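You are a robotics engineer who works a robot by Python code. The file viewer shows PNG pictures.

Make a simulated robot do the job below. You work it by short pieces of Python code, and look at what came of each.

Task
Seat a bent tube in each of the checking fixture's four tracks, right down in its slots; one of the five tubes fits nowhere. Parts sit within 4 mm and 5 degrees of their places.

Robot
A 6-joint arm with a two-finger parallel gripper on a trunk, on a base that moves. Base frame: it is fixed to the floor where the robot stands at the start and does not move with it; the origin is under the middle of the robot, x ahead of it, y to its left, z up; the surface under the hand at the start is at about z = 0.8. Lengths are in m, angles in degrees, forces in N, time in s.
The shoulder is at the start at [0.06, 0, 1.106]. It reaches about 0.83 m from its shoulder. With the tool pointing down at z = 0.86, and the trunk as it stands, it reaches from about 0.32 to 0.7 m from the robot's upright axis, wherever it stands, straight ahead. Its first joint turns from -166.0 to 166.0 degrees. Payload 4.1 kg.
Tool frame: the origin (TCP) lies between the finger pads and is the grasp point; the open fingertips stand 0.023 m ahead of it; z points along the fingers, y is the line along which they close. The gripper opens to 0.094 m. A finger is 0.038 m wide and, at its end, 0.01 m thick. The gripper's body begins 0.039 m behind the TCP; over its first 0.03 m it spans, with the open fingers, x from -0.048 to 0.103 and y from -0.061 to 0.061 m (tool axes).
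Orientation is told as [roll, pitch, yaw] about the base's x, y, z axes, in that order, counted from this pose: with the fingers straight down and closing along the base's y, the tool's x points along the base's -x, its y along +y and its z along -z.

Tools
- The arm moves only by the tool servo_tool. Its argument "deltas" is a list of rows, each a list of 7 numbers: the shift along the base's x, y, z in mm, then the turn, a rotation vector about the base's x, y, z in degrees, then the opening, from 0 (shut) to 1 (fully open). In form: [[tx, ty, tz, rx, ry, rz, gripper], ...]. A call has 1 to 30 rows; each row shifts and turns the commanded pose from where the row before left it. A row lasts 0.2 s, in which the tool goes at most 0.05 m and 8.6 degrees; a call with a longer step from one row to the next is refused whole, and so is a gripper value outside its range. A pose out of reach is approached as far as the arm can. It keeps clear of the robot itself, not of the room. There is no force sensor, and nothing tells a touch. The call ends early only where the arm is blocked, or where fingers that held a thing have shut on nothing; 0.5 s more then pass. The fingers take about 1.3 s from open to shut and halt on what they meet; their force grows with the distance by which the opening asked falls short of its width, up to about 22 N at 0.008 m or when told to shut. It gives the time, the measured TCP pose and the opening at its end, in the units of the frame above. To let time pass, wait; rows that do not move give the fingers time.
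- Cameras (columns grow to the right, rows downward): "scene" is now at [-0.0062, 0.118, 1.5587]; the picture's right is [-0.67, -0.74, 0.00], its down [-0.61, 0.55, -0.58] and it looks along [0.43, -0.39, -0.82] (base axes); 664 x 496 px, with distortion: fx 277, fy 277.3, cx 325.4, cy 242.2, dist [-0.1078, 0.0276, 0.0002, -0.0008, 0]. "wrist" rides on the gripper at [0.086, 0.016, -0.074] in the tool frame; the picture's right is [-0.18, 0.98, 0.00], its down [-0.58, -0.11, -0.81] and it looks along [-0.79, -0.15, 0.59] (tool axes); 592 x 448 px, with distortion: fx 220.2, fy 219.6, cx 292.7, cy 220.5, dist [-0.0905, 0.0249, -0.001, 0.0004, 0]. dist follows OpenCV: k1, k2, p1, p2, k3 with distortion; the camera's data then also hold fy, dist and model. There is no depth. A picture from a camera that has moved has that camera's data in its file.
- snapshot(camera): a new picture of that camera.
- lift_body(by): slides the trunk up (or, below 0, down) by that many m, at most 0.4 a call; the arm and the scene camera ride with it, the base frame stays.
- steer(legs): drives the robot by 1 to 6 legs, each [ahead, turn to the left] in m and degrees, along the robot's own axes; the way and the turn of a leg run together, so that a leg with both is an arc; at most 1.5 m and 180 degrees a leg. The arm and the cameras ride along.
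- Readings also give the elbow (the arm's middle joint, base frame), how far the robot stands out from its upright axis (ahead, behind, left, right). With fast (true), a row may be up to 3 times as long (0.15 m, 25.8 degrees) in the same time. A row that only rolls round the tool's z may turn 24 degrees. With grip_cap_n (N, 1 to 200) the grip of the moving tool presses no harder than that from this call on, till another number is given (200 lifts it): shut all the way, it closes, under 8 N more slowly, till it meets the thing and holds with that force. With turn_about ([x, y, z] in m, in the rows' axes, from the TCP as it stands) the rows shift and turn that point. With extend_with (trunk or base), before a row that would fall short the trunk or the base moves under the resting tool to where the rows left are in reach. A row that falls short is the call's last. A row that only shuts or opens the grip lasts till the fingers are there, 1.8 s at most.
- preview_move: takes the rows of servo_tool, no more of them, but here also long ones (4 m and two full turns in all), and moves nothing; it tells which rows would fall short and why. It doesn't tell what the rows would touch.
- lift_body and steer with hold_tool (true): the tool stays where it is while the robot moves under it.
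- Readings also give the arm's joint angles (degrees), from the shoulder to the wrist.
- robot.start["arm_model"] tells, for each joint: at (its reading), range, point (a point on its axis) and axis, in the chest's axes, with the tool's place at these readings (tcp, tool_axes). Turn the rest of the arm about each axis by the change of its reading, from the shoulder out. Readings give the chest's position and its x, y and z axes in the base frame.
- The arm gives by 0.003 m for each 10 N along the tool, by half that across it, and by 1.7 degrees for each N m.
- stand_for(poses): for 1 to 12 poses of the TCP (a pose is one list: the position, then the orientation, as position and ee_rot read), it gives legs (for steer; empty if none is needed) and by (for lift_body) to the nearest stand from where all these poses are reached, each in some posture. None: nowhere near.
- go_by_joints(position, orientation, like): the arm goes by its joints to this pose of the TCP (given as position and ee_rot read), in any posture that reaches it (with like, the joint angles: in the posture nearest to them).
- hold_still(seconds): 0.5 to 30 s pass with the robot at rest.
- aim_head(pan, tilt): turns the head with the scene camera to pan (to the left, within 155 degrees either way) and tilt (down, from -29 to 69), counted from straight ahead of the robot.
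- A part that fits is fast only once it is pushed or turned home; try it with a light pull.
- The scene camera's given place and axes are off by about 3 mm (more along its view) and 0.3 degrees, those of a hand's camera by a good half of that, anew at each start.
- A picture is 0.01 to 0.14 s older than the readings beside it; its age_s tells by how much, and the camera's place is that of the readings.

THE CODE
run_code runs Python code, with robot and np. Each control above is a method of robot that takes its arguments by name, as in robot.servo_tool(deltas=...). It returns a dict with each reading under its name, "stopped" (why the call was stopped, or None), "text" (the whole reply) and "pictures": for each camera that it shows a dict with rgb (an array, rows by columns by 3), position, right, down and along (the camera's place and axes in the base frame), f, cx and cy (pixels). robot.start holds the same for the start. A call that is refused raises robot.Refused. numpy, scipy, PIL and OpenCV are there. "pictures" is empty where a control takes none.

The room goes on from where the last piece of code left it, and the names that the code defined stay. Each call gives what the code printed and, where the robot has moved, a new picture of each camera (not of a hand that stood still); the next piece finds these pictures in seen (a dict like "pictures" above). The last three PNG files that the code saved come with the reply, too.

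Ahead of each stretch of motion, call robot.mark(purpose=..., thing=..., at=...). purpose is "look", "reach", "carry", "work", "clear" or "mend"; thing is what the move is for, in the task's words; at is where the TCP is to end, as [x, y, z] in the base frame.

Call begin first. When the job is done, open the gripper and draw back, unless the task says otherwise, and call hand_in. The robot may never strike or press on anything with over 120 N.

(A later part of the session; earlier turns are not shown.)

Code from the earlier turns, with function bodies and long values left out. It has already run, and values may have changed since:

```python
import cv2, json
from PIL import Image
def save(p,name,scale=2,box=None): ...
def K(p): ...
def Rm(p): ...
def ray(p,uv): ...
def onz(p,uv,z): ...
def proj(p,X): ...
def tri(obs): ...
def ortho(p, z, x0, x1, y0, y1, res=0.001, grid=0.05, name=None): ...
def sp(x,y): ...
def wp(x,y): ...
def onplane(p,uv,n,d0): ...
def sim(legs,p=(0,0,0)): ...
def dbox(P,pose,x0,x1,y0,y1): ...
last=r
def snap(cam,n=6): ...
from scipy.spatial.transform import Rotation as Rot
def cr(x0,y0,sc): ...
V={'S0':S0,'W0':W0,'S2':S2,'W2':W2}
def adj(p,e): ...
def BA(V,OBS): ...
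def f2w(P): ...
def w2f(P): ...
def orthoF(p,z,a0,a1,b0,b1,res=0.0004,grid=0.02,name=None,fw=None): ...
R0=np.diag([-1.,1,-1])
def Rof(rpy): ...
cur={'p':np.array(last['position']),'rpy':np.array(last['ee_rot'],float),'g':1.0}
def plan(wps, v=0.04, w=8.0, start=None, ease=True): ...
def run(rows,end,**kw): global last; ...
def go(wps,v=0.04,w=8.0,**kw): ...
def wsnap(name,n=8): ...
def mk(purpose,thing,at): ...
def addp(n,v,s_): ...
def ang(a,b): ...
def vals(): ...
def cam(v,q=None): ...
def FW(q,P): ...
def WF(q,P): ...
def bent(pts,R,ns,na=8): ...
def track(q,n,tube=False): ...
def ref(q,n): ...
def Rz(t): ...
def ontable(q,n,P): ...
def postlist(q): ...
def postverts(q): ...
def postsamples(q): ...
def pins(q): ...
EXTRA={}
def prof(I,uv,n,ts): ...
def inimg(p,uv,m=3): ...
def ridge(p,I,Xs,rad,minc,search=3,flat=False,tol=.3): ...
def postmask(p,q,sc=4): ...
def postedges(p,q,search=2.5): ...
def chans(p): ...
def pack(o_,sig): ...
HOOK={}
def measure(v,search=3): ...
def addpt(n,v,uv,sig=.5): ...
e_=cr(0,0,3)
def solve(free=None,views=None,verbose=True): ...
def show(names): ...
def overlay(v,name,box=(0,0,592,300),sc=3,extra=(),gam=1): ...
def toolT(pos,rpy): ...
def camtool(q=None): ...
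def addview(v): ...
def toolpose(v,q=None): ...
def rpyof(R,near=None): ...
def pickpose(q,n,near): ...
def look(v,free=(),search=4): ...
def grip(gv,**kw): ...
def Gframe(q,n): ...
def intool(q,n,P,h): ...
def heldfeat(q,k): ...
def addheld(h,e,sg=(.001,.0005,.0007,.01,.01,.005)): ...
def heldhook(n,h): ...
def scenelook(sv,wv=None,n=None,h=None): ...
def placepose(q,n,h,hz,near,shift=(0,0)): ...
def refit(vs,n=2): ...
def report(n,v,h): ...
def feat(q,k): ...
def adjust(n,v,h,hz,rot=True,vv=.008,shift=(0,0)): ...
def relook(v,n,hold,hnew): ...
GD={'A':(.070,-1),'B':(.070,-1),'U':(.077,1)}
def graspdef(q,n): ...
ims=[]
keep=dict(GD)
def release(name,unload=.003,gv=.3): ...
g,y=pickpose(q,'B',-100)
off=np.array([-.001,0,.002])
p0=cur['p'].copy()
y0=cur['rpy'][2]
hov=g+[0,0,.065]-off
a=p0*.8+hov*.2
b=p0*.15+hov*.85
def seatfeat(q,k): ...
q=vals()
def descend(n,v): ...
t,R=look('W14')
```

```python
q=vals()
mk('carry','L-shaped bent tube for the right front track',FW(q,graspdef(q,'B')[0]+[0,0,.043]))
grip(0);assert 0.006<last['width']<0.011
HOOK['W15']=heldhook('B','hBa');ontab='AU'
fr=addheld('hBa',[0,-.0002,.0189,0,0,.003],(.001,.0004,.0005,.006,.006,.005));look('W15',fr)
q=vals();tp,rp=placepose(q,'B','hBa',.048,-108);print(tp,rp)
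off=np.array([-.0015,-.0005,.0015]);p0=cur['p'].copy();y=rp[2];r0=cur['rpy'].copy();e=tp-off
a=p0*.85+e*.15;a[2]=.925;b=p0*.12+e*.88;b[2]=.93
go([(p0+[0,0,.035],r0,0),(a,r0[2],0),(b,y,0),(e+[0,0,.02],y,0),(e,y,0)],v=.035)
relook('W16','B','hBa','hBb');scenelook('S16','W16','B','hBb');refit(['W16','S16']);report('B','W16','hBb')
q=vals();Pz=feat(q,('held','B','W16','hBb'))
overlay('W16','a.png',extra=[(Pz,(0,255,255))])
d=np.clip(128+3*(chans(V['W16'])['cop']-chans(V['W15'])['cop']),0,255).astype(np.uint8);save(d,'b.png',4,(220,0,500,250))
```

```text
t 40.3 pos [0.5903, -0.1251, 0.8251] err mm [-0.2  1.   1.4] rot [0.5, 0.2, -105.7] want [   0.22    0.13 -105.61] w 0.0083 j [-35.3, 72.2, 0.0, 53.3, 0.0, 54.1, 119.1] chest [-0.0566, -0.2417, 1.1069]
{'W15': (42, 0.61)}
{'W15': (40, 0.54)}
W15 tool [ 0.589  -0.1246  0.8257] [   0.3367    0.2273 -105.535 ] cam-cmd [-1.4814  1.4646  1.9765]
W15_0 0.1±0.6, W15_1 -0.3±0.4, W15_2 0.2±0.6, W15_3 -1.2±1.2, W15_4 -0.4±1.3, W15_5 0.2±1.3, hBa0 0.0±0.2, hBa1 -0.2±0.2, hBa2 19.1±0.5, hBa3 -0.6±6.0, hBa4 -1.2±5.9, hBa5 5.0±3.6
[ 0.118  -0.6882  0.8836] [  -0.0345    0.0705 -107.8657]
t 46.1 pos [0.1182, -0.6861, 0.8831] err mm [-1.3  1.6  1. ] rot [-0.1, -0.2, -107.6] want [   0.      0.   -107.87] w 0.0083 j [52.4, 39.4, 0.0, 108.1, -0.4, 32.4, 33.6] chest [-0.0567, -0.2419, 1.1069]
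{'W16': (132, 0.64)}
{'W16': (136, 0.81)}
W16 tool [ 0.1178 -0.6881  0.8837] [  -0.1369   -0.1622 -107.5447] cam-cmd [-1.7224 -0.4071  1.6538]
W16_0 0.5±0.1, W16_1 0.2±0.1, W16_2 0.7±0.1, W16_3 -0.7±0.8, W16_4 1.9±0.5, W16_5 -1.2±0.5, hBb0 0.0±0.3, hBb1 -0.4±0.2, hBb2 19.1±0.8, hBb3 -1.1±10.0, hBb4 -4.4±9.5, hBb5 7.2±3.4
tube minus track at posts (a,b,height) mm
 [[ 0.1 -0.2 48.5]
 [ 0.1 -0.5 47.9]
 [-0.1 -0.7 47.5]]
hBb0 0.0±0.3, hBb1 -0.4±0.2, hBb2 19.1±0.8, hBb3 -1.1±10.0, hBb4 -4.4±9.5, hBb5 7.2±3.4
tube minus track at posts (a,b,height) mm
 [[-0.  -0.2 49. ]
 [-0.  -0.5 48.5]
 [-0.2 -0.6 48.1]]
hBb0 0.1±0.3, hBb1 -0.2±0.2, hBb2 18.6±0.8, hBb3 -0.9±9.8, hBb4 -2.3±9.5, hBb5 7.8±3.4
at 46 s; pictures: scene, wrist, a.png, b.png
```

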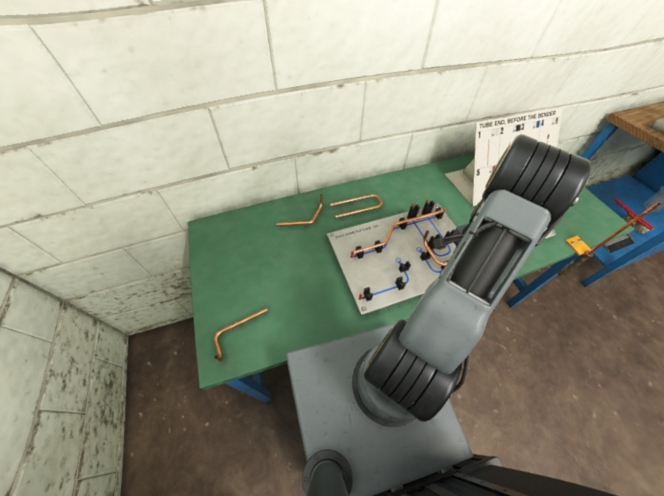

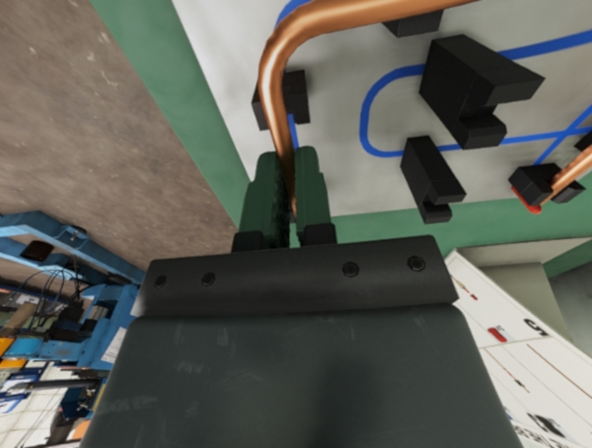

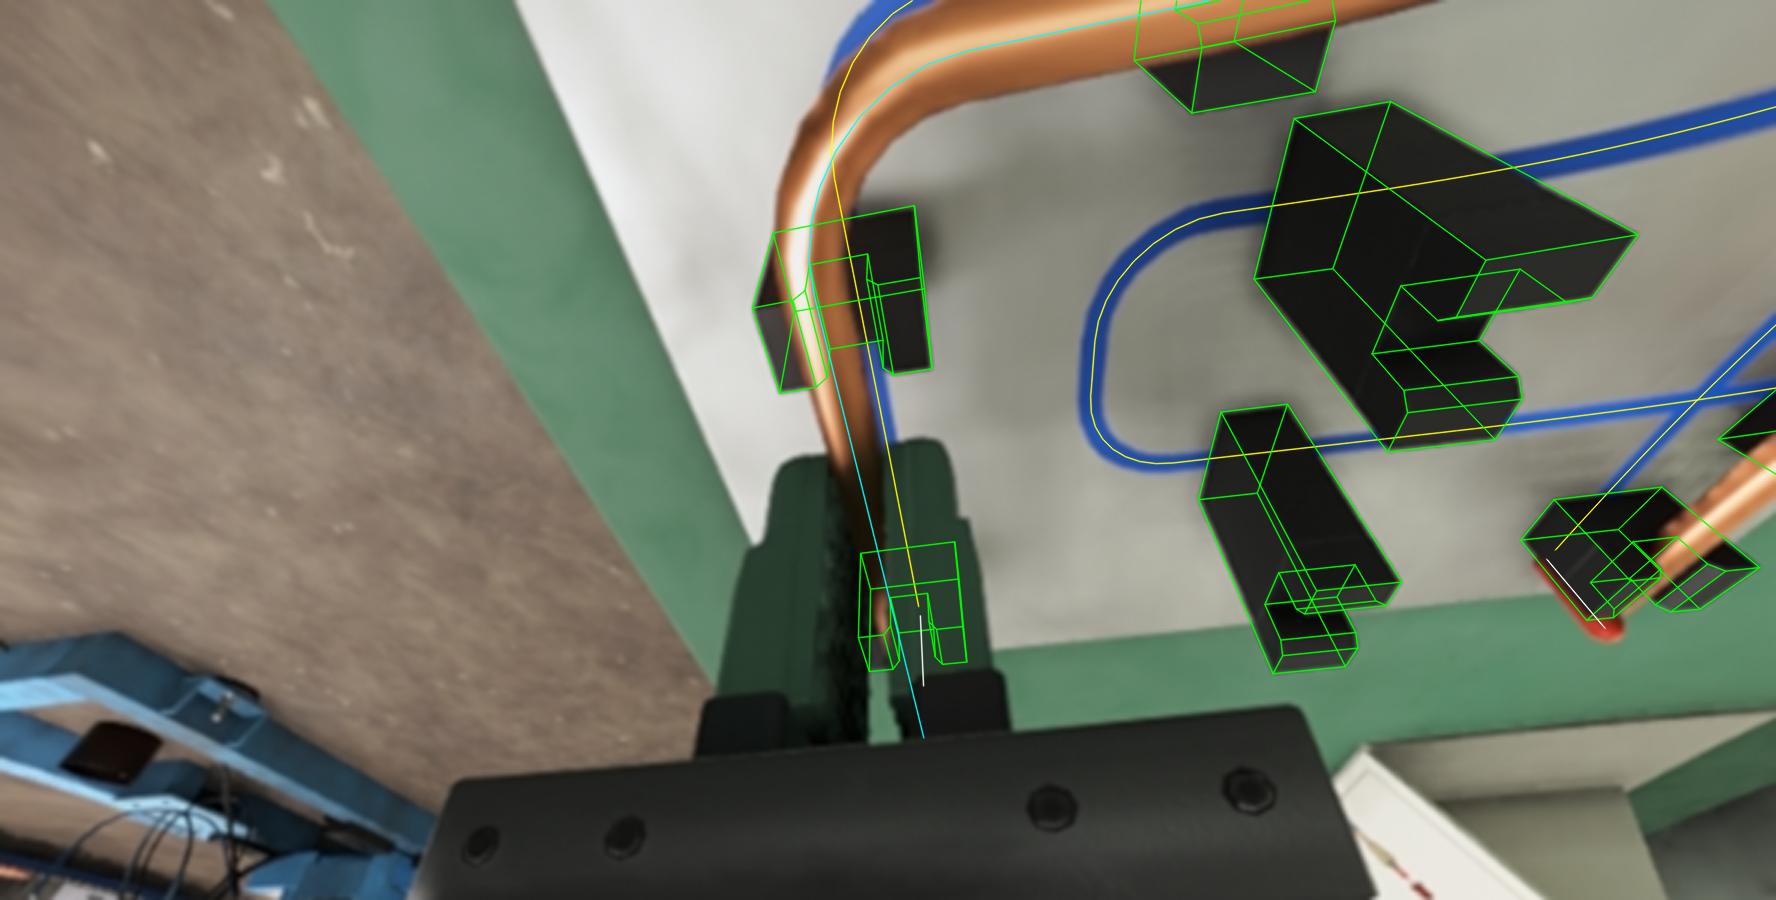

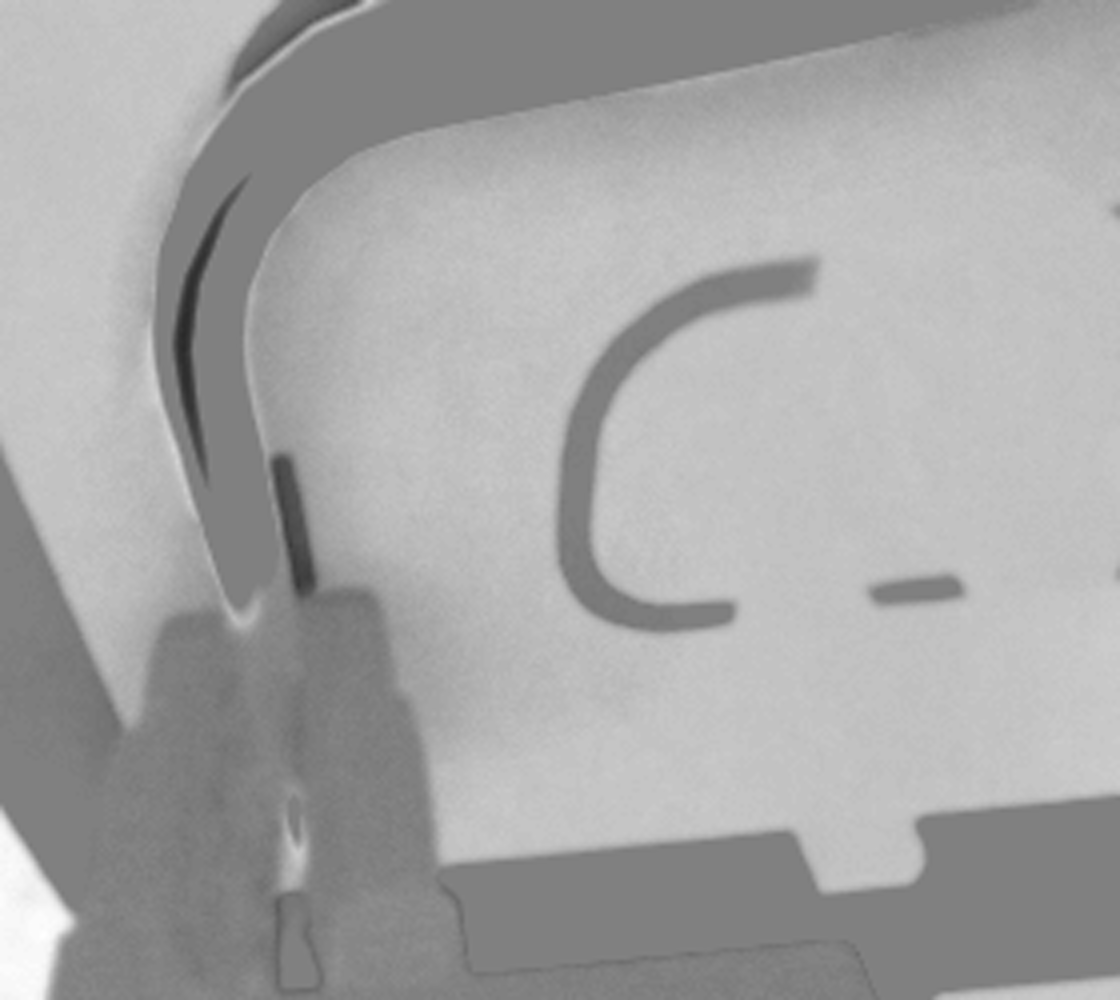

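```python
def errs(n,v,h):
    q=vals();pl=postlist(q);idx={'A':[0,1,2],'B':[3,4,5],'S':[6,7,8,9],'U':[10,11,12,13]}[n]
    P=np.array([(pl[i][0],pl[i][1],0) for i in idx]);t,R=toolpose(v,q)
    return (WF(q,intool(q,n,P,h)@R.T+t)-P)
adjust('B','W16','hBb',.036,vv=.006)
HOOK['W17']=heldhook('B','hBb');look('W17');E=errs('B','W17','hBb');print(E*1e3)
if abs(E[:,:2]).max()<.0009:
    d=-E.mean(0);dw=FW(vals(),[d[0],d[1],0])-FW(vals(),[0,0,0]);dz=.0242-E[:,2].mean()-.002
    go([(cur['p']+dw+[0,0,-.003],cur['rpy'],0),(cur['p']+dw+[0,0,dz],cur['rpy'],0)],v=.004)
    HOOK['W18']=heldhook('B','hBb');look('W18');print(errs('B','W18','hBb')*1e3)
    overlay('W18','a.png',extra=[(feat(vals(),('held','B','W18','hBb')),(0,255,255))])
```

```text
delta [  0.2755  -0.248  -12.6309] [ 0.1088  0.3218 -0.1916]
t 47.2 pos [0.1201, -0.6871, 0.8706] err mm [0.3 0.8 1.2] rot [-0.1, 0.3, -108.1] want [   0.      0.   -108.06] w 0.0083 j [52.5, 41.3, 0.0, 107.5, 0.3, 31.4, 33.4] chest [-0.0566, -0.2419, 1.1069]
{'W17': (123, 0.48)}
{'W17': (127, 0.54)}
W17 tool [ 0.118  -0.6875  0.8708] [  -0.0573    0.3078 -108.0433] cam-cmd [-1.8351  0.4298  1.3759]
W17_0 -0.7±0.1, W17_1 0.0±0.1, W17_2 -0.2±0.1, W17_3 -0.8±0.7, W17_4 1.8±0.5, W17_5 -0.1±0.5
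[[-0.6812 -0.553  35.4569]
 [-0.6794 -0.0527 35.7286]
 [-0.3364  0.1599 35.8352]]
t 48.6 pos [0.1194, -0.6877, 0.8586] err mm [-0.4  0.8  2.6] rot [-0.1, 0.2, -108.1] want [   0.      0.   -108.06] w 0.0083 j [52.5, 43.1, 0.0, 107.0, 0.2, 30.1, 33.5] chest [-0.0569, -0.2416, 1.1069]
{'W18': (87, 0.64)}
{'W18': (91, 0.65)}
W18 tool [ 0.1178 -0.6881  0.8592] [  -0.0604    0.1803 -108.1468] cam-cmd [-1.958   0.475   3.2738]
W18_0 0.8±0.1, W18_1 -0.3±0.1, W18_2 1.2±0.1, W18_3 -1.6±0.7, W18_4 1.3±0.6, W18_5 -0.8±0.6
[[-0.0798 -0.6408 24.0101]
 [-0.0773  0.0204 24.0836]
 [ 0.3761  0.3009 24.1034]]
at 49 s; pictures: scene, wrist, a.png
```

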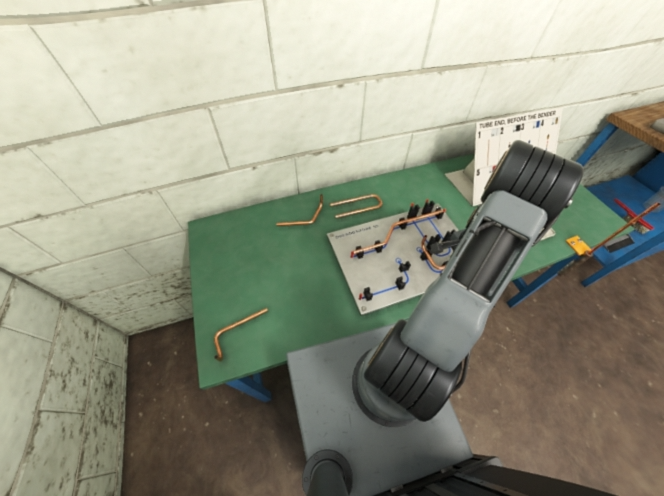

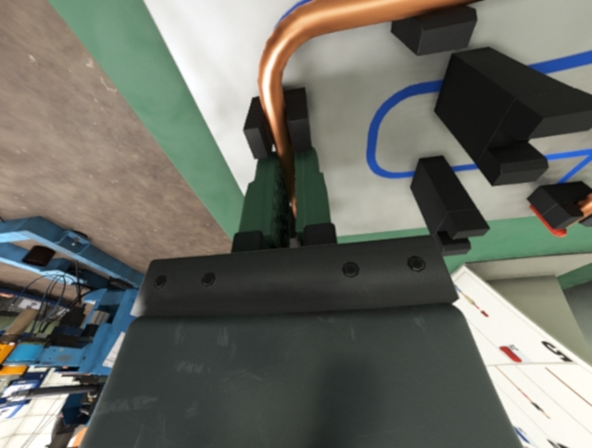

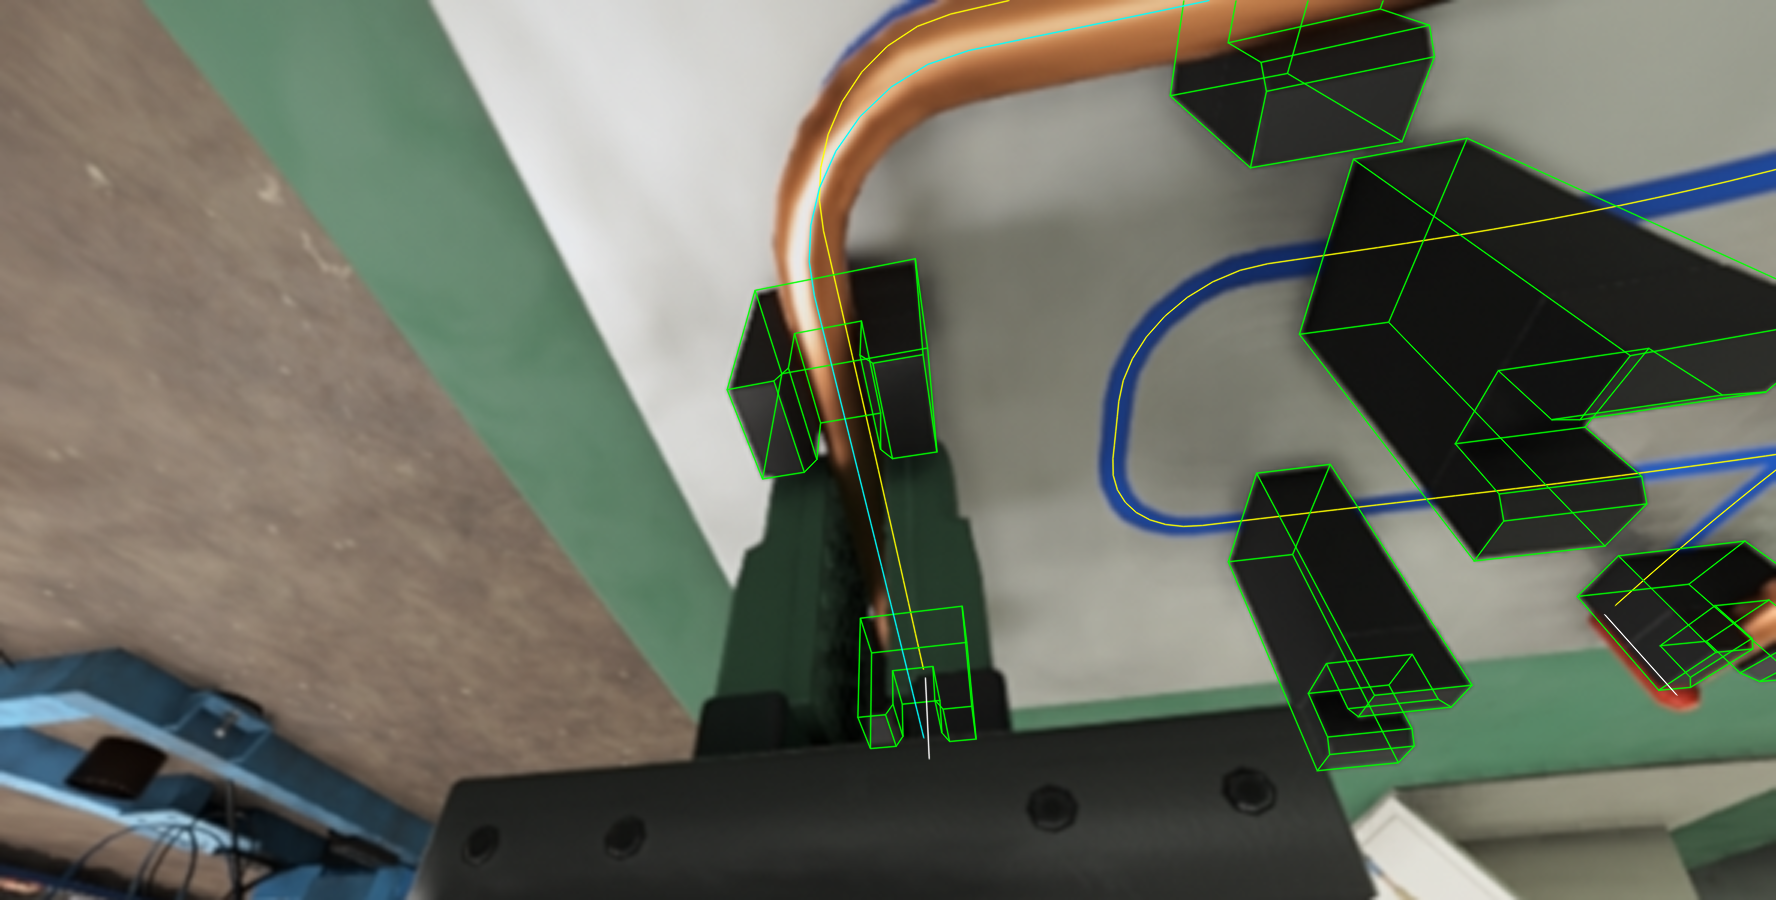

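```python
release('L-shaped bent tube for the right front track',.002)
assert last['width']>0.02
q=vals();g,y=pickpose(q,'A',-100);off=np.array([-.001,.0005,.002]);p0=cur['p'].copy();y0=cur['rpy'][2]
hov=g+[0,0,.065]-off
mk('reach','L-shaped bent tube for the left front track',g+[0,0,.019])
wps=[(p0+[0,0,.045],y0,.3),(f2w([.26,.07,.95]),y0,.34),(f2w([-.03,.15,.95]),(y0+y)/2,.34),(f2w([-.28,.105,.915]),y,.34),(hov,y,.34)]
rows,end=plan(wps);pv=robot.preview_move(deltas=rows)['text'];print(len(rows),pv);assert 'every row' in pv
run(rows,end)
addheld('zB',[0,0,.024,0,0,0],(.001,.0005,.005,.03,.03,.003))
look('W19');scenelook('S19');refit(['W19','S19'])
overlay('W19','a.png');save(V['S19'],'c.png',8,(335,190,495,320))
```

```text
t 49.4 pos [0.1195, -0.6885, 0.8594] err mm [-0.3  0.   1.4] rot [-0.2, 0.2, -108.1] want [   0.      0.   -108.06] w 0.0284 j [52.4, 43.2, 0.0, 106.8, 0.1, 30.2, 33.7] chest [-0.0567, -0.2419, 1.1069]
22 every row is in reach
t 54.4 pos [0.3675, -0.0629, 0.8706] err mm [-1.1  1.4  0.5] rot [0.2, -0.1, -98.8] want [  0.     0.   -98.56] w 0.0313 j [-50.8, 39.1, 0.0, 112.2, -0.2, 28.5, 127.9] chest [-0.0565, -0.2417, 1.1069]
{'W19': (67, 0.26)}
{'W19': (67, 0.21)}
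W19 tool [ 0.3673 -0.062   0.872 ] [  0.2389   0.016  -98.8174] cam-cmd [-1.3623  2.3121  1.962 ]
W19_0 -0.4±0.2, W19_1 -1.0±0.4, W19_2 -1.0±0.3, W19_3 -1.3±1.2, W19_4 0.8±1.1, W19_5 -0.2±1.2
at 54 s; pictures: scene, wrist, a.png, c.png
```

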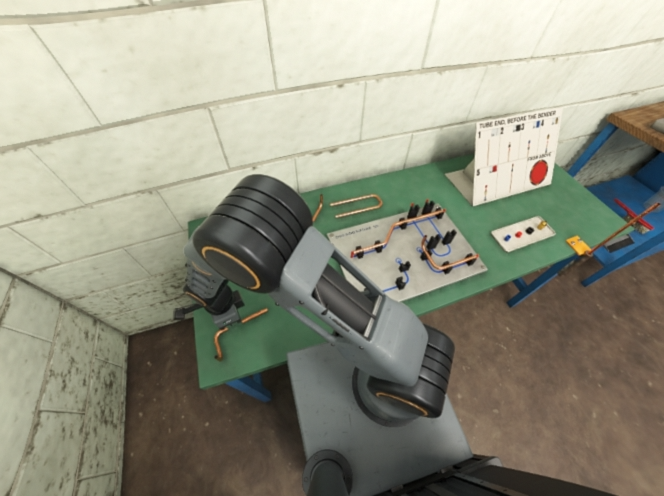

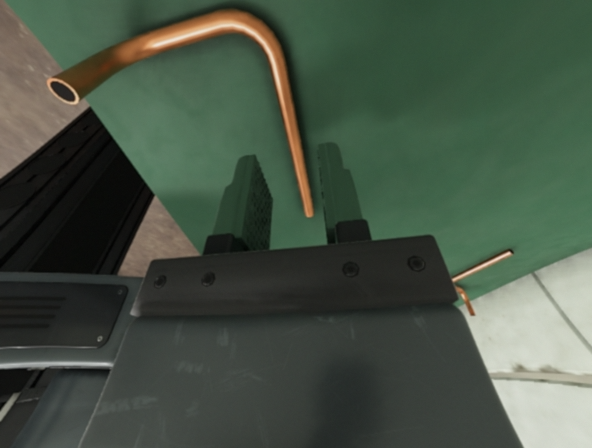

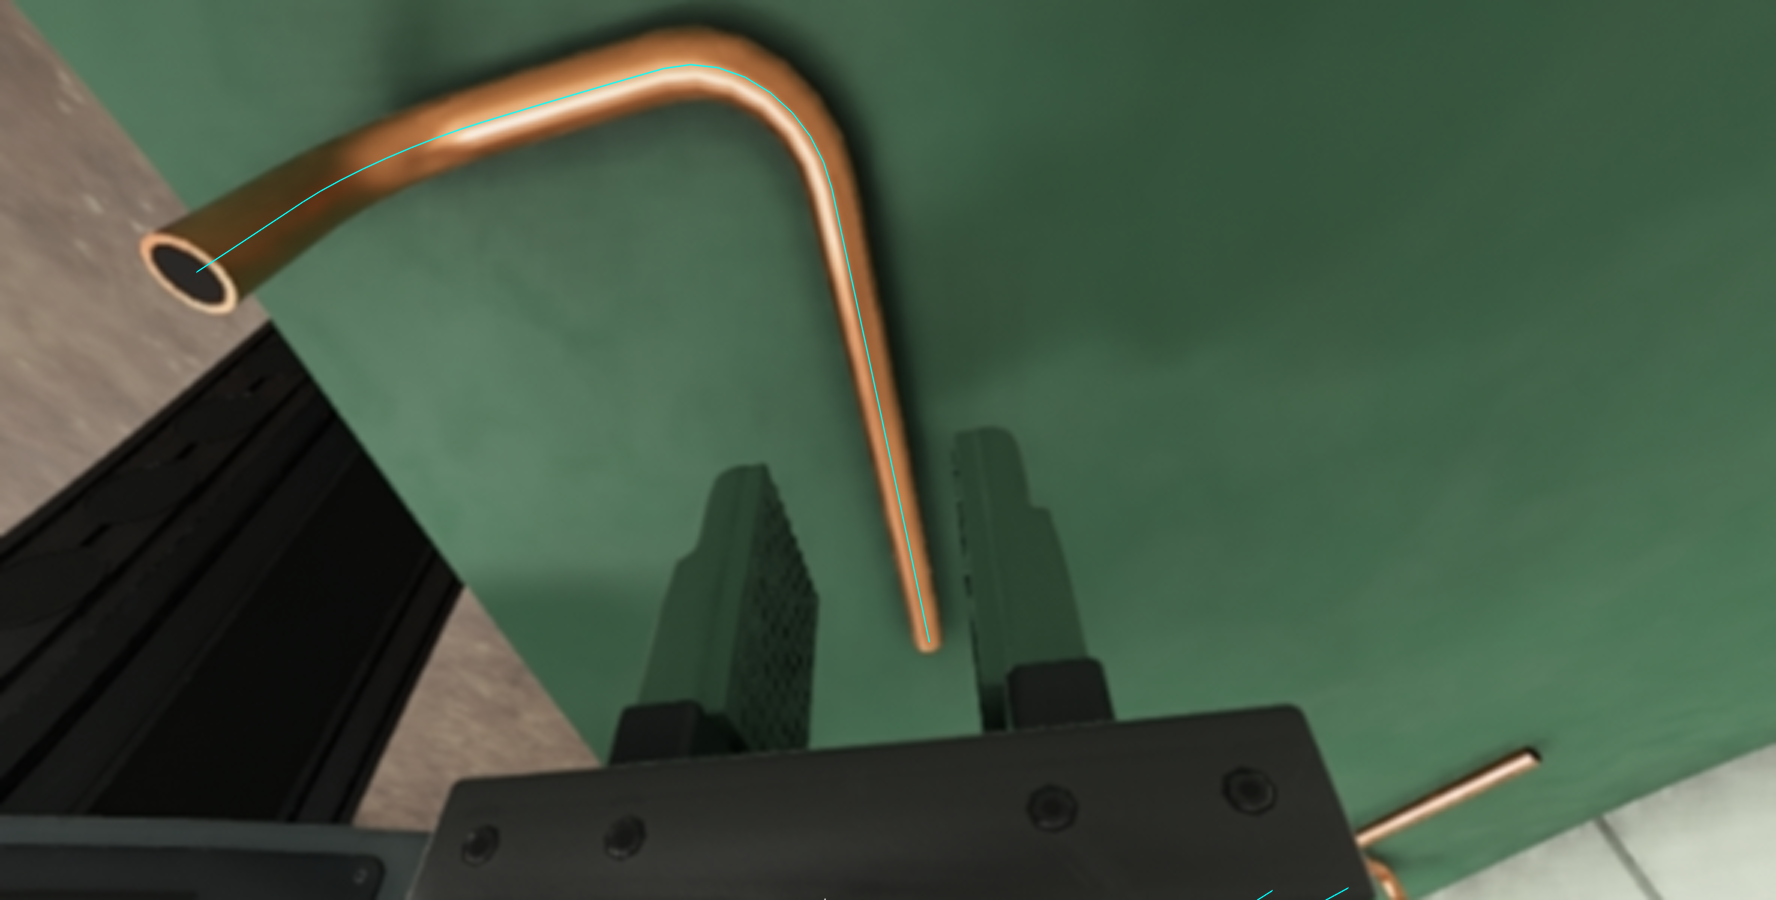

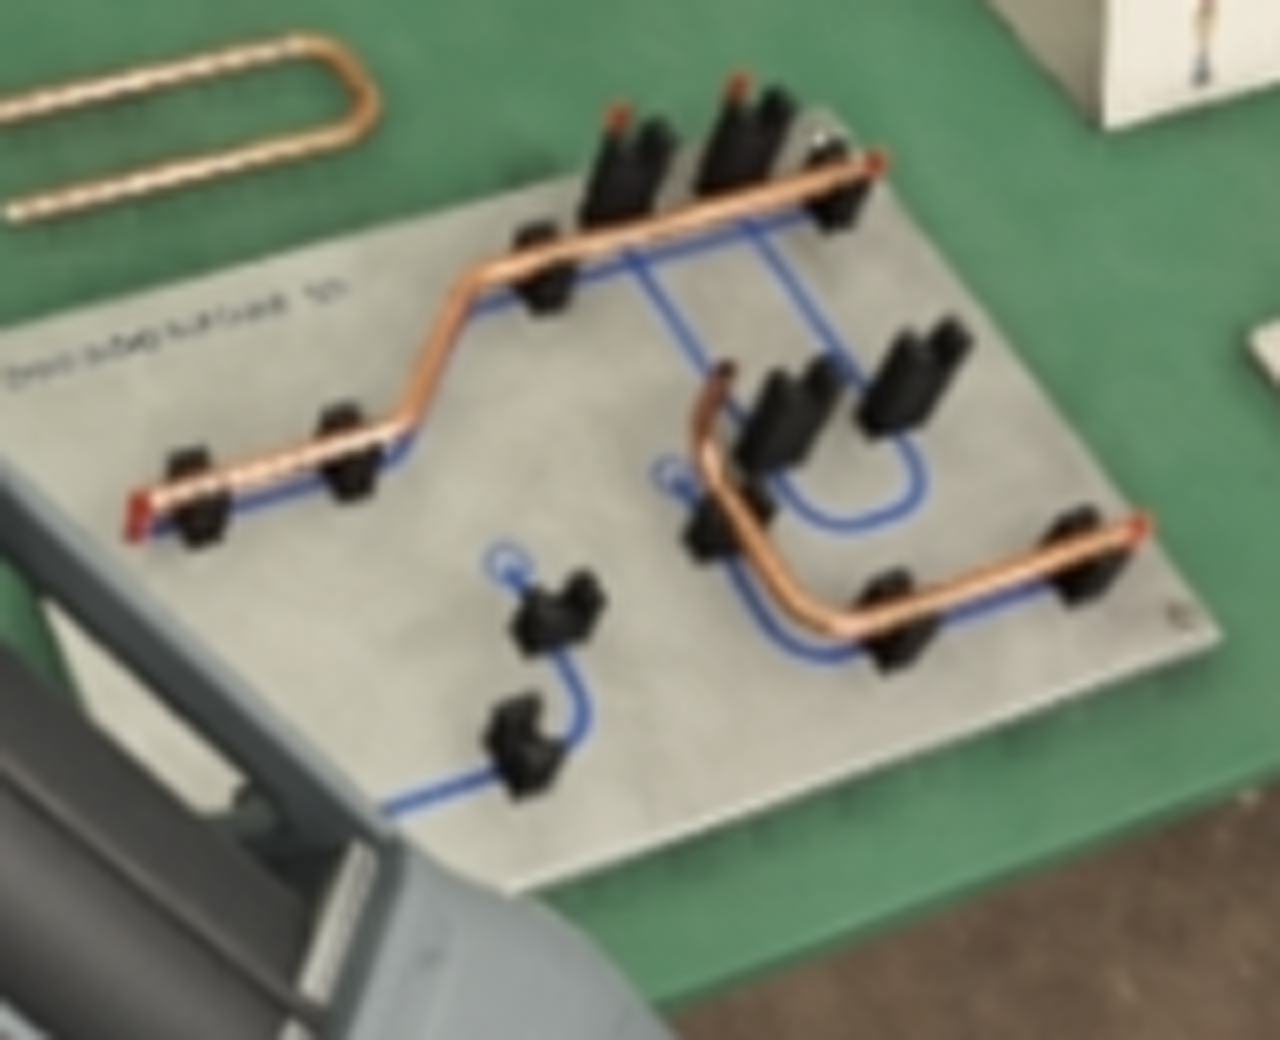

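```python
addpt('T1t','W19',e_(188,273));refit(['W19'],1);show(['h1','Ar'])
descend('A','W19')
t,R=look('W20');gp=(pickpose(vals(),'A',-100)[0]-t)@R;print('grip point in tool',gp*1e3)
assert abs(gp[0])<.002 and abs(gp[1])<.002 and .0178<gp[2]<.0198
q=vals()
mk('carry','L-shaped bent tube for the left front track',FW(q,graspdef(q,'A')[0]+[0,0,.043]))
grip(0);assert 0.006<last['width']<0.011
HOOK['W21']=heldhook('A','hAa');ontab='U'
fr=addheld('hAa',[gp[0],-.0002,gp[2],0,0,.004],(.001,.0004,.0005,.006,.006,.004));look('W21',fr)
q=vals();tp,rp=placepose(q,'A','hAa',.047,72);print(tp,rp)
off=np.array([-.001,0,.0018]);p0=cur['p'].copy();y=rp[2];r0=cur['rpy'].copy();e=tp-off
wps=[(p0+[0,0,.03],r0,0),(f2w([-.28,.135,.90]),-75,0),(f2w([-.11,.16,.92]),-5,0),(f2w([.06,.085,.92]),62,0),(e+[0,0,.02],y,0),(e,y,0)]
rows,end=plan(wps,v=.035);print(len(rows),robot.preview_move(deltas=rows[:30])['text'])
def sweep(rows,n,h):
    p=cur['p'].copy();R=Rof(cur['rpy']).as_matrix()@R0;Pt=intool(q,n,track(q,n,True),h);out=[]
    for r_ in rows:
        p=p+np.array(r_[:3])/1e3;R=Rot.from_rotvec(np.radians(r_[3:6])).as_matrix()@R;out.append(WF(q,Pt@R.T+p))
    return np.array(out)
sw=sweep(rows,'A','hAa');print(np.c_[sw.min(1),sw.max(1)].round(3))
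overlay('W21','a.png',extra=[(feat(q,('held','A','W21','hAa')),(0,255,255))])
```

```text
h1 50.2±0.5, Ar 124.4±0.4
[  0.3788  -1.7743 -45.6402] [-0.2346 -0.0229  0.2635]
t 55.6 pos [0.3685, -0.0651, 0.8249] err mm [-0.5  1.   0.5] rot [-0.3, 0.2, -98.3] want [ -0.16  -0.02 -98.29] w 0.0313 j [-50.3, 46.2, 0.0, 110.2, 0.9, 23.7, 125.9] chest [-0.0566, -0.2416, 1.1069]
{'W20': (47, 0.35)}
{'W20': (46, 0.46)}
W20 tool [ 0.3677 -0.065   0.8267] [ -0.2911   0.2138 -98.2817] cam-cmd [-1.3412  1.1405  2.3336]
W20_0 -0.6±0.2, W20_1 -0.1±0.3, W20_2 -1.1±0.3, W20_3 -0.4±1.3, W20_4 -0.2±1.1, W20_5 0.5±1.2
grip point in tool [ 0.6407 -0.0922 19.6645]
t 56.6 pos [0.3685, -0.065, 0.825] err mm [-0.5  1.1  0.6] rot [-0.2, 0.2, -98.3] want [ -0.16  -0.02 -98.29] w 0.0084 j [-50.3, 46.2, 0.0, 110.2, 0.8, 23.6, 125.9] chest [-0.0566, -0.2417, 1.1069]
{'W21': (29, 0.53)}
{'W21': (30, 0.49)}
W21 tool [ 0.3679 -0.0661  0.8263] [ -0.2453   0.1997 -98.311 ] cam-cmd [-1.0978  0.0286  1.8557]
W21_0 0.0±0.6, W21_1 0.0±0.6, W21_2 0.0±0.6, W21_3 -0.0±1.4, W21_4 -0.0±1.4, W21_5 0.0±1.4, hAa0 0.5±0.1, hAa1 0.2±0.1, hAa2 20.1±0.4, hAa3 0.1±5.8, hAa4 -0.4±4.5, hAa5 3.1±1.8
[ 0.1877 -0.4743  0.8838] [ 0.0082  0.0257 72.0099]
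26 every row is in reach
[[-0.402 -0.001 -0.001 -0.247  0.105  0.05 ]
 [-0.4   -0.     0.025 -0.246  0.107  0.075]
 [-0.379  0.01   0.046 -0.232  0.135  0.096]
 [-0.356  0.02   0.056 -0.218  0.161  0.107]
 [-0.331  0.028  0.063 -0.205  0.183  0.113]
 [-0.305  0.033  0.067 -0.193  0.199  0.118]
 [-0.279  0.039  0.071 -0.182  0.212  0.121]
 [-0.253  0.046  0.074 -0.173  0.224  0.124]
 [-0.226  0.053  0.077 -0.162  0.233  0.127]
 [-0.2    0.063  0.079 -0.13   0.24   0.129]
 [-0.174  0.073  0.081 -0.099  0.245  0.131]
 [-0.149  0.084  0.082 -0.07   0.248  0.132]
 [-0.137  0.09   0.083 -0.042  0.248  0.133]
 [-0.131  0.095  0.083 -0.016  0.247  0.133]
 [-0.125  0.099  0.083  0.008  0.242  0.133]
 [-0.119  0.101  0.083  0.029  0.233  0.133]
 [-0.112  0.101  0.083  0.049  0.221  0.133]
 [-0.103  0.1    0.083  0.067  0.205  0.133]
 [-0.093  0.098  0.083  0.083  0.187  0.133]
 [-0.08   0.094  0.083  0.099  0.166  0.133]
 [-0.064  0.089  0.083  0.115  0.156  0.133]
 [-0.044  0.081  0.083  0.132  0.153  0.133]
 [-0.018  0.069  0.082  0.152  0.146  0.132]
 [ 0.008  0.053  0.075  0.171  0.132  0.125]
 [ 0.018  0.045  0.057  0.179  0.125  0.107]
 [ 0.018  0.045  0.045  0.179  0.125  0.095]]
at 57 s; pictures: scene, wrist, a.png
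```

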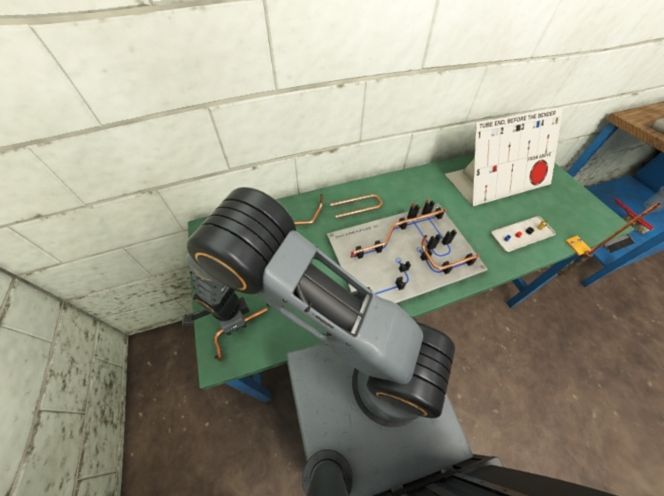

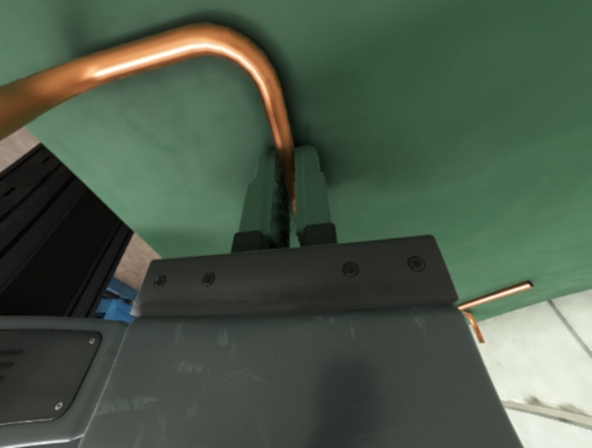

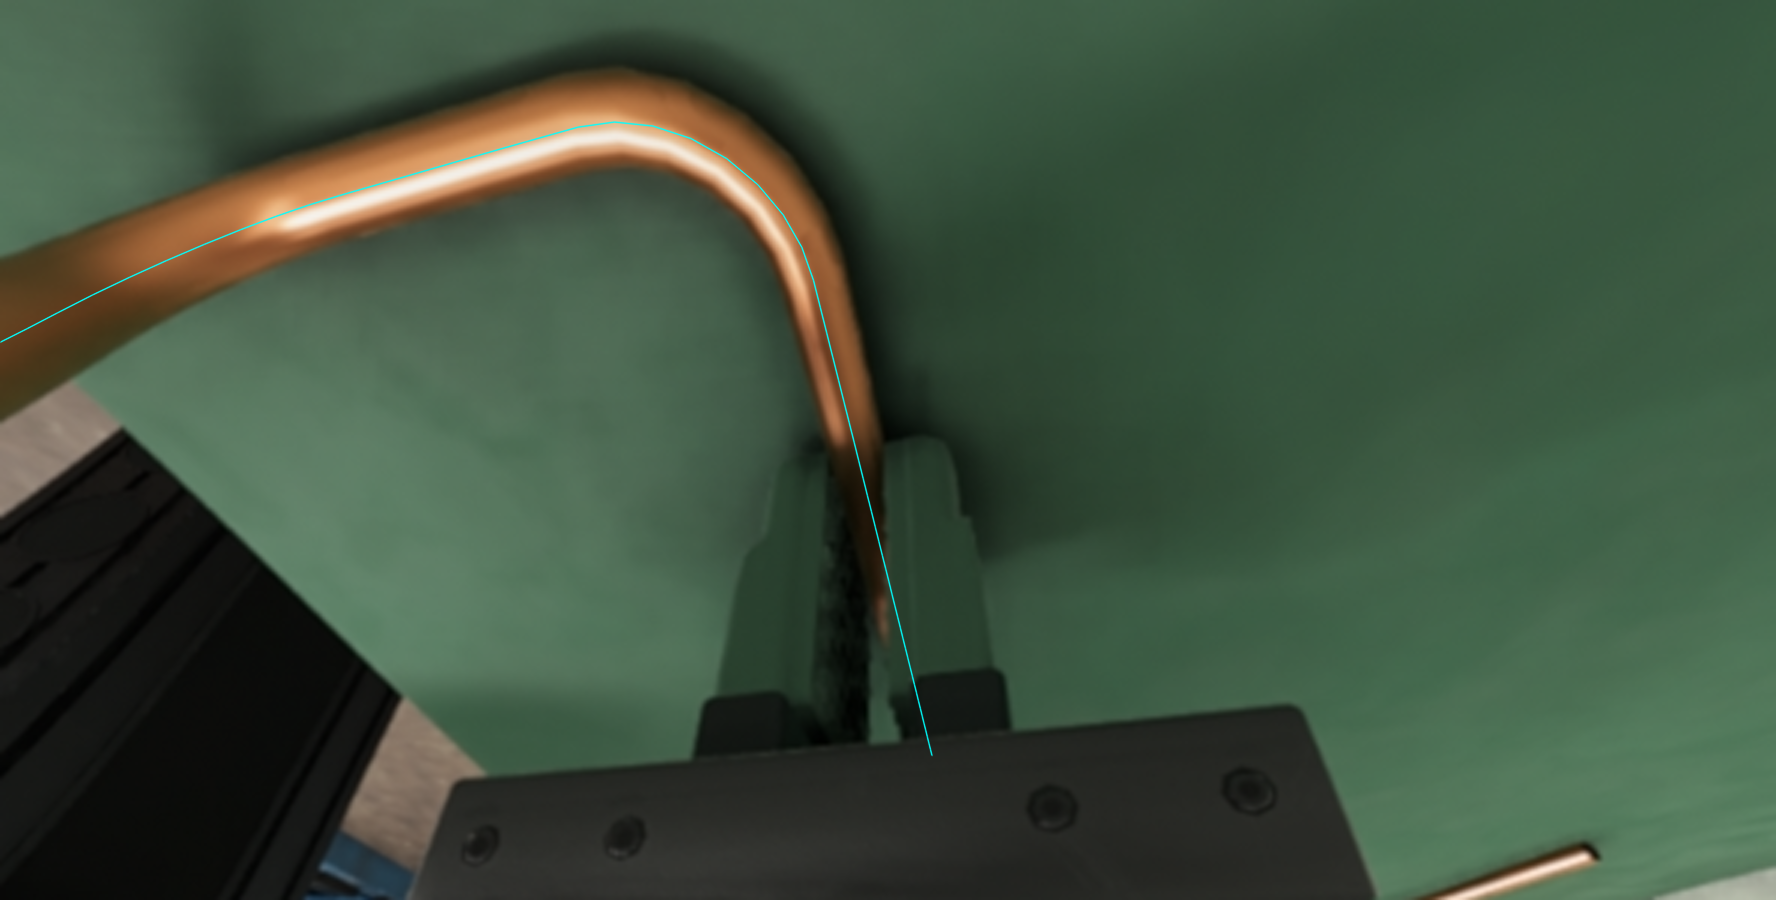

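```python
run(rows,end)
relook('W22','A','hAa','hAb');scenelook('S22','W22','A','hAb');refit(['W22','S22']);report('A','W22','hAb')
q=vals();Pz=feat(q,('held','A','W22','hAb'))
overlay('W22','a.png',extra=[(Pz,(0,255,255)),(feat(q,('seat','S')),(0,255,255))])
d=np.clip(128+3*(chans(V['W22'])['cop']-chans(V['W21'])['cop']),0,255).astype(np.uint8);save(d,'b.png',4,(0,0,340,250))
```

```text
t 62.3 pos [0.1886, -0.4736, 0.8822] err mm [-0.1  0.7  0.2] rot [0.1, 0.2, 72.1] want [ 0.    0.   72.01] w 0.0084 j [26.2, 24.2, 0.0, 141.4, -0.6, 14.4, -119.6] chest [-0.0568, -0.2418, 1.1069]
{'W22': (132, 0.48)}
{'W22': (137, 0.51)}
W22 tool [ 0.1871 -0.4747  0.8829] [ 0.0036  0.0651 72.0896] cam-cmd [-1.642  -0.3308  0.879 ]
W22_0 -1.1±0.1, W22_1 0.1±0.2, W22_2 -0.2±0.1, W22_3 -1.0±1.0, W22_4 1.1±0.7, W22_5 0.4±0.6, hAb0 0.5±0.2, hAb1 -0.1±0.2, hAb2 20.8±0.7, hAb3 2.6±9.4, hAb4 -6.6±7.1, hAb5 0.9±1.9
tube minus track at posts (a,b,height) mm
 [[ 0.5 -0.5 45.8]
 [ 0.5 -0.1 45.2]
 [ 0.3  0.  45.1]]
hAb0 0.5±0.2, hAb1 -0.1±0.2, hAb2 20.8±0.7, hAb3 2.6±9.4, hAb4 -6.6±7.1, hAb5 0.9±1.9
tube minus track at posts (a,b,height) mm
 [[ 0.5 -0.5 45.6]
 [ 0.5 -0.1 45.1]
 [ 0.3  0.  45. ]]
hAb0 0.5±0.2, hAb1 -0.2±0.2, hAb2 20.7±0.7, hAb3 2.3±9.4, hAb4 -5.6±7.3, hAb5 1.2±2.0
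at 62 s; pictures: scene, wrist, a.png, b.png
```

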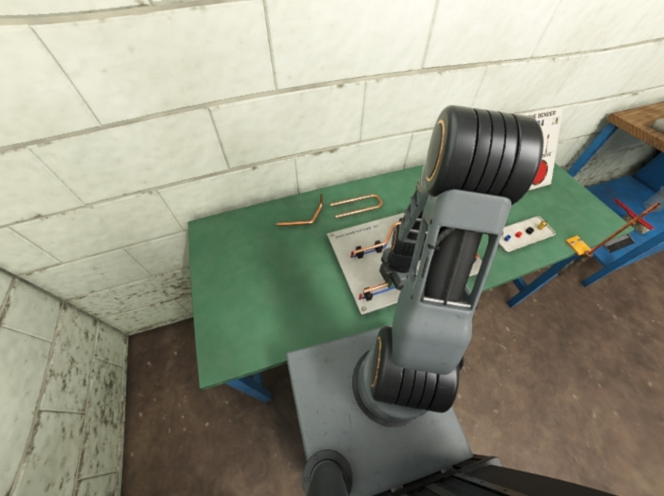

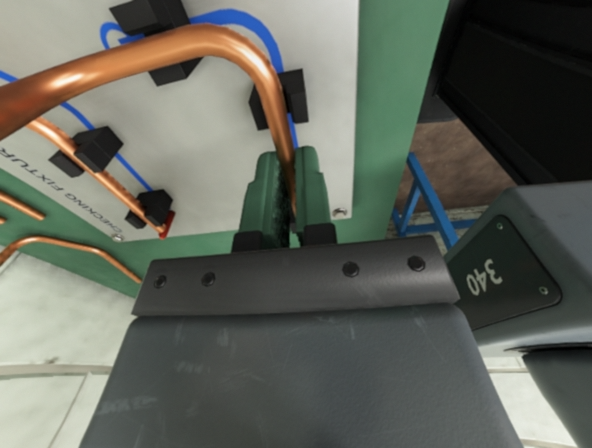

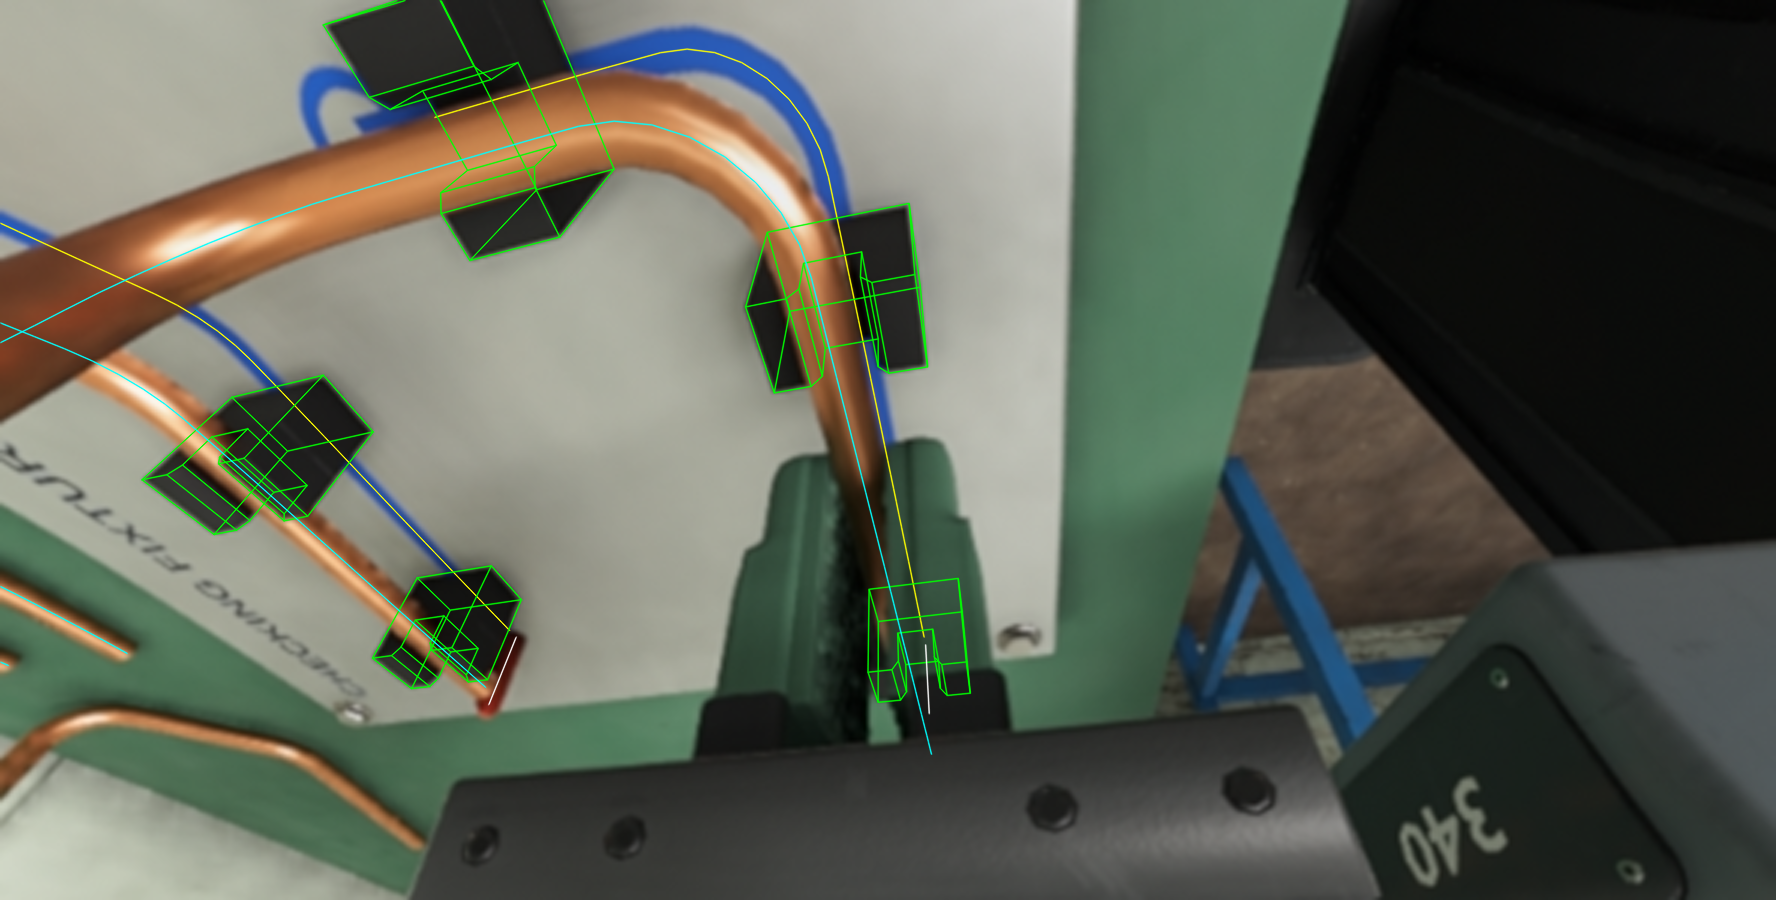

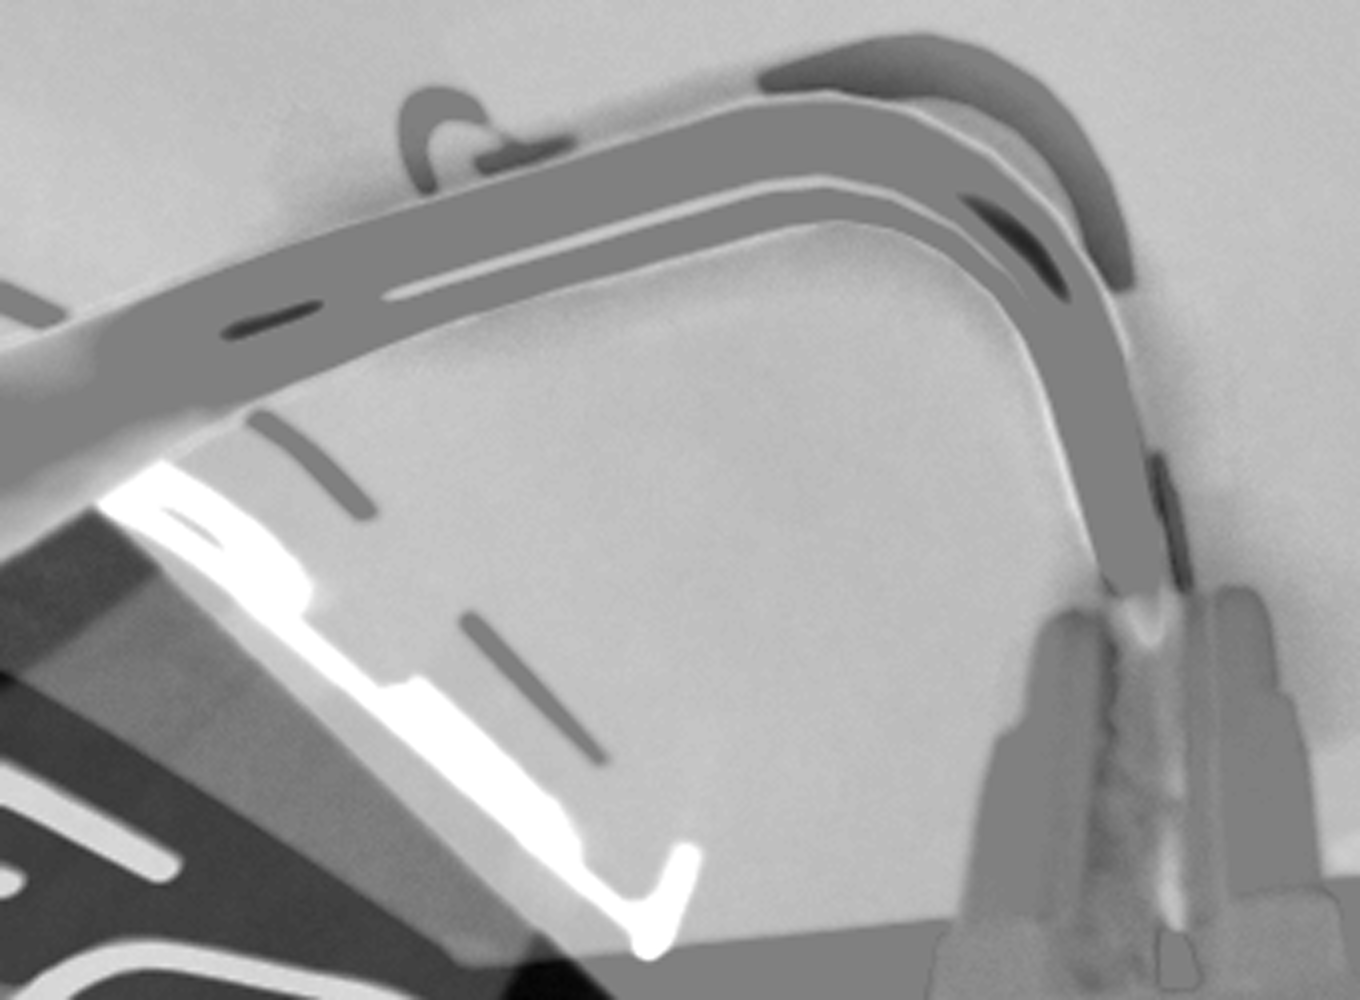

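```python
adjust('A','W22','hAb',.036,vv=.006,shift=(.0002,0),rot=(0,0,.6))
HOOK['W23']=heldhook('A','hAb');look('W23');E=errs('A','W23','hAb');print(E*1e3)
if abs(E[:,:2]).max()<.0009:
    d=-E.mean(0)*.7;dw=FW(vals(),[d[0],d[1],0])-FW(vals(),[0,0,0]);dz=.0235-E[:,2].mean()-.002
    go([(cur['p']+dw+[0,0,-.003],cur['rpy'],0),(cur['p']+dw+[0,0,dz],cur['rpy'],0)],v=.004)
    HOOK['W24']=heldhook('A','hAb');look('W24');print(errs('A','W24','hAb')*1e3)
    overlay('W24','a.png',extra=[(feat(vals(),('held','A','W24','hAb')),(0,255,255))])
```

```text
delta [ 0.3625  0.2788 -9.2144] [ 0.1254  0.2828 -0.1935]
t 63.0 pos [0.1881, -0.4739, 0.8721] err mm [-1.   0.1 -0.7] rot [0.2, 0.2, 72.0] want [ 0.    0.   71.89] w 0.0084 j [25.9, 26.2, 0.0, 140.9, -0.6, 12.8, -119.3] chest [-0.0565, -0.2419, 1.1069]
{'W23': (132, 0.45)}
{'W23': (139, 0.44)}
W23 tool [ 0.1885 -0.4743  0.8737] [ 0.0062  0.163  72.0034] cam-cmd [-0.6167 -0.2079  0.8623]
W23_0 0.1±0.1, W23_1 -0.7±0.1, W23_2 -1.1±0.1, W23_3 -0.0±1.0, W23_4 1.1±0.6, W23_5 -1.1±0.6
[[-0.2032  0.9351 36.1943]
 [-0.2038  1.1306 35.9077]
 [-0.2905  1.2017 35.9056]]
at 63 s; pictures: scene, wrist
```

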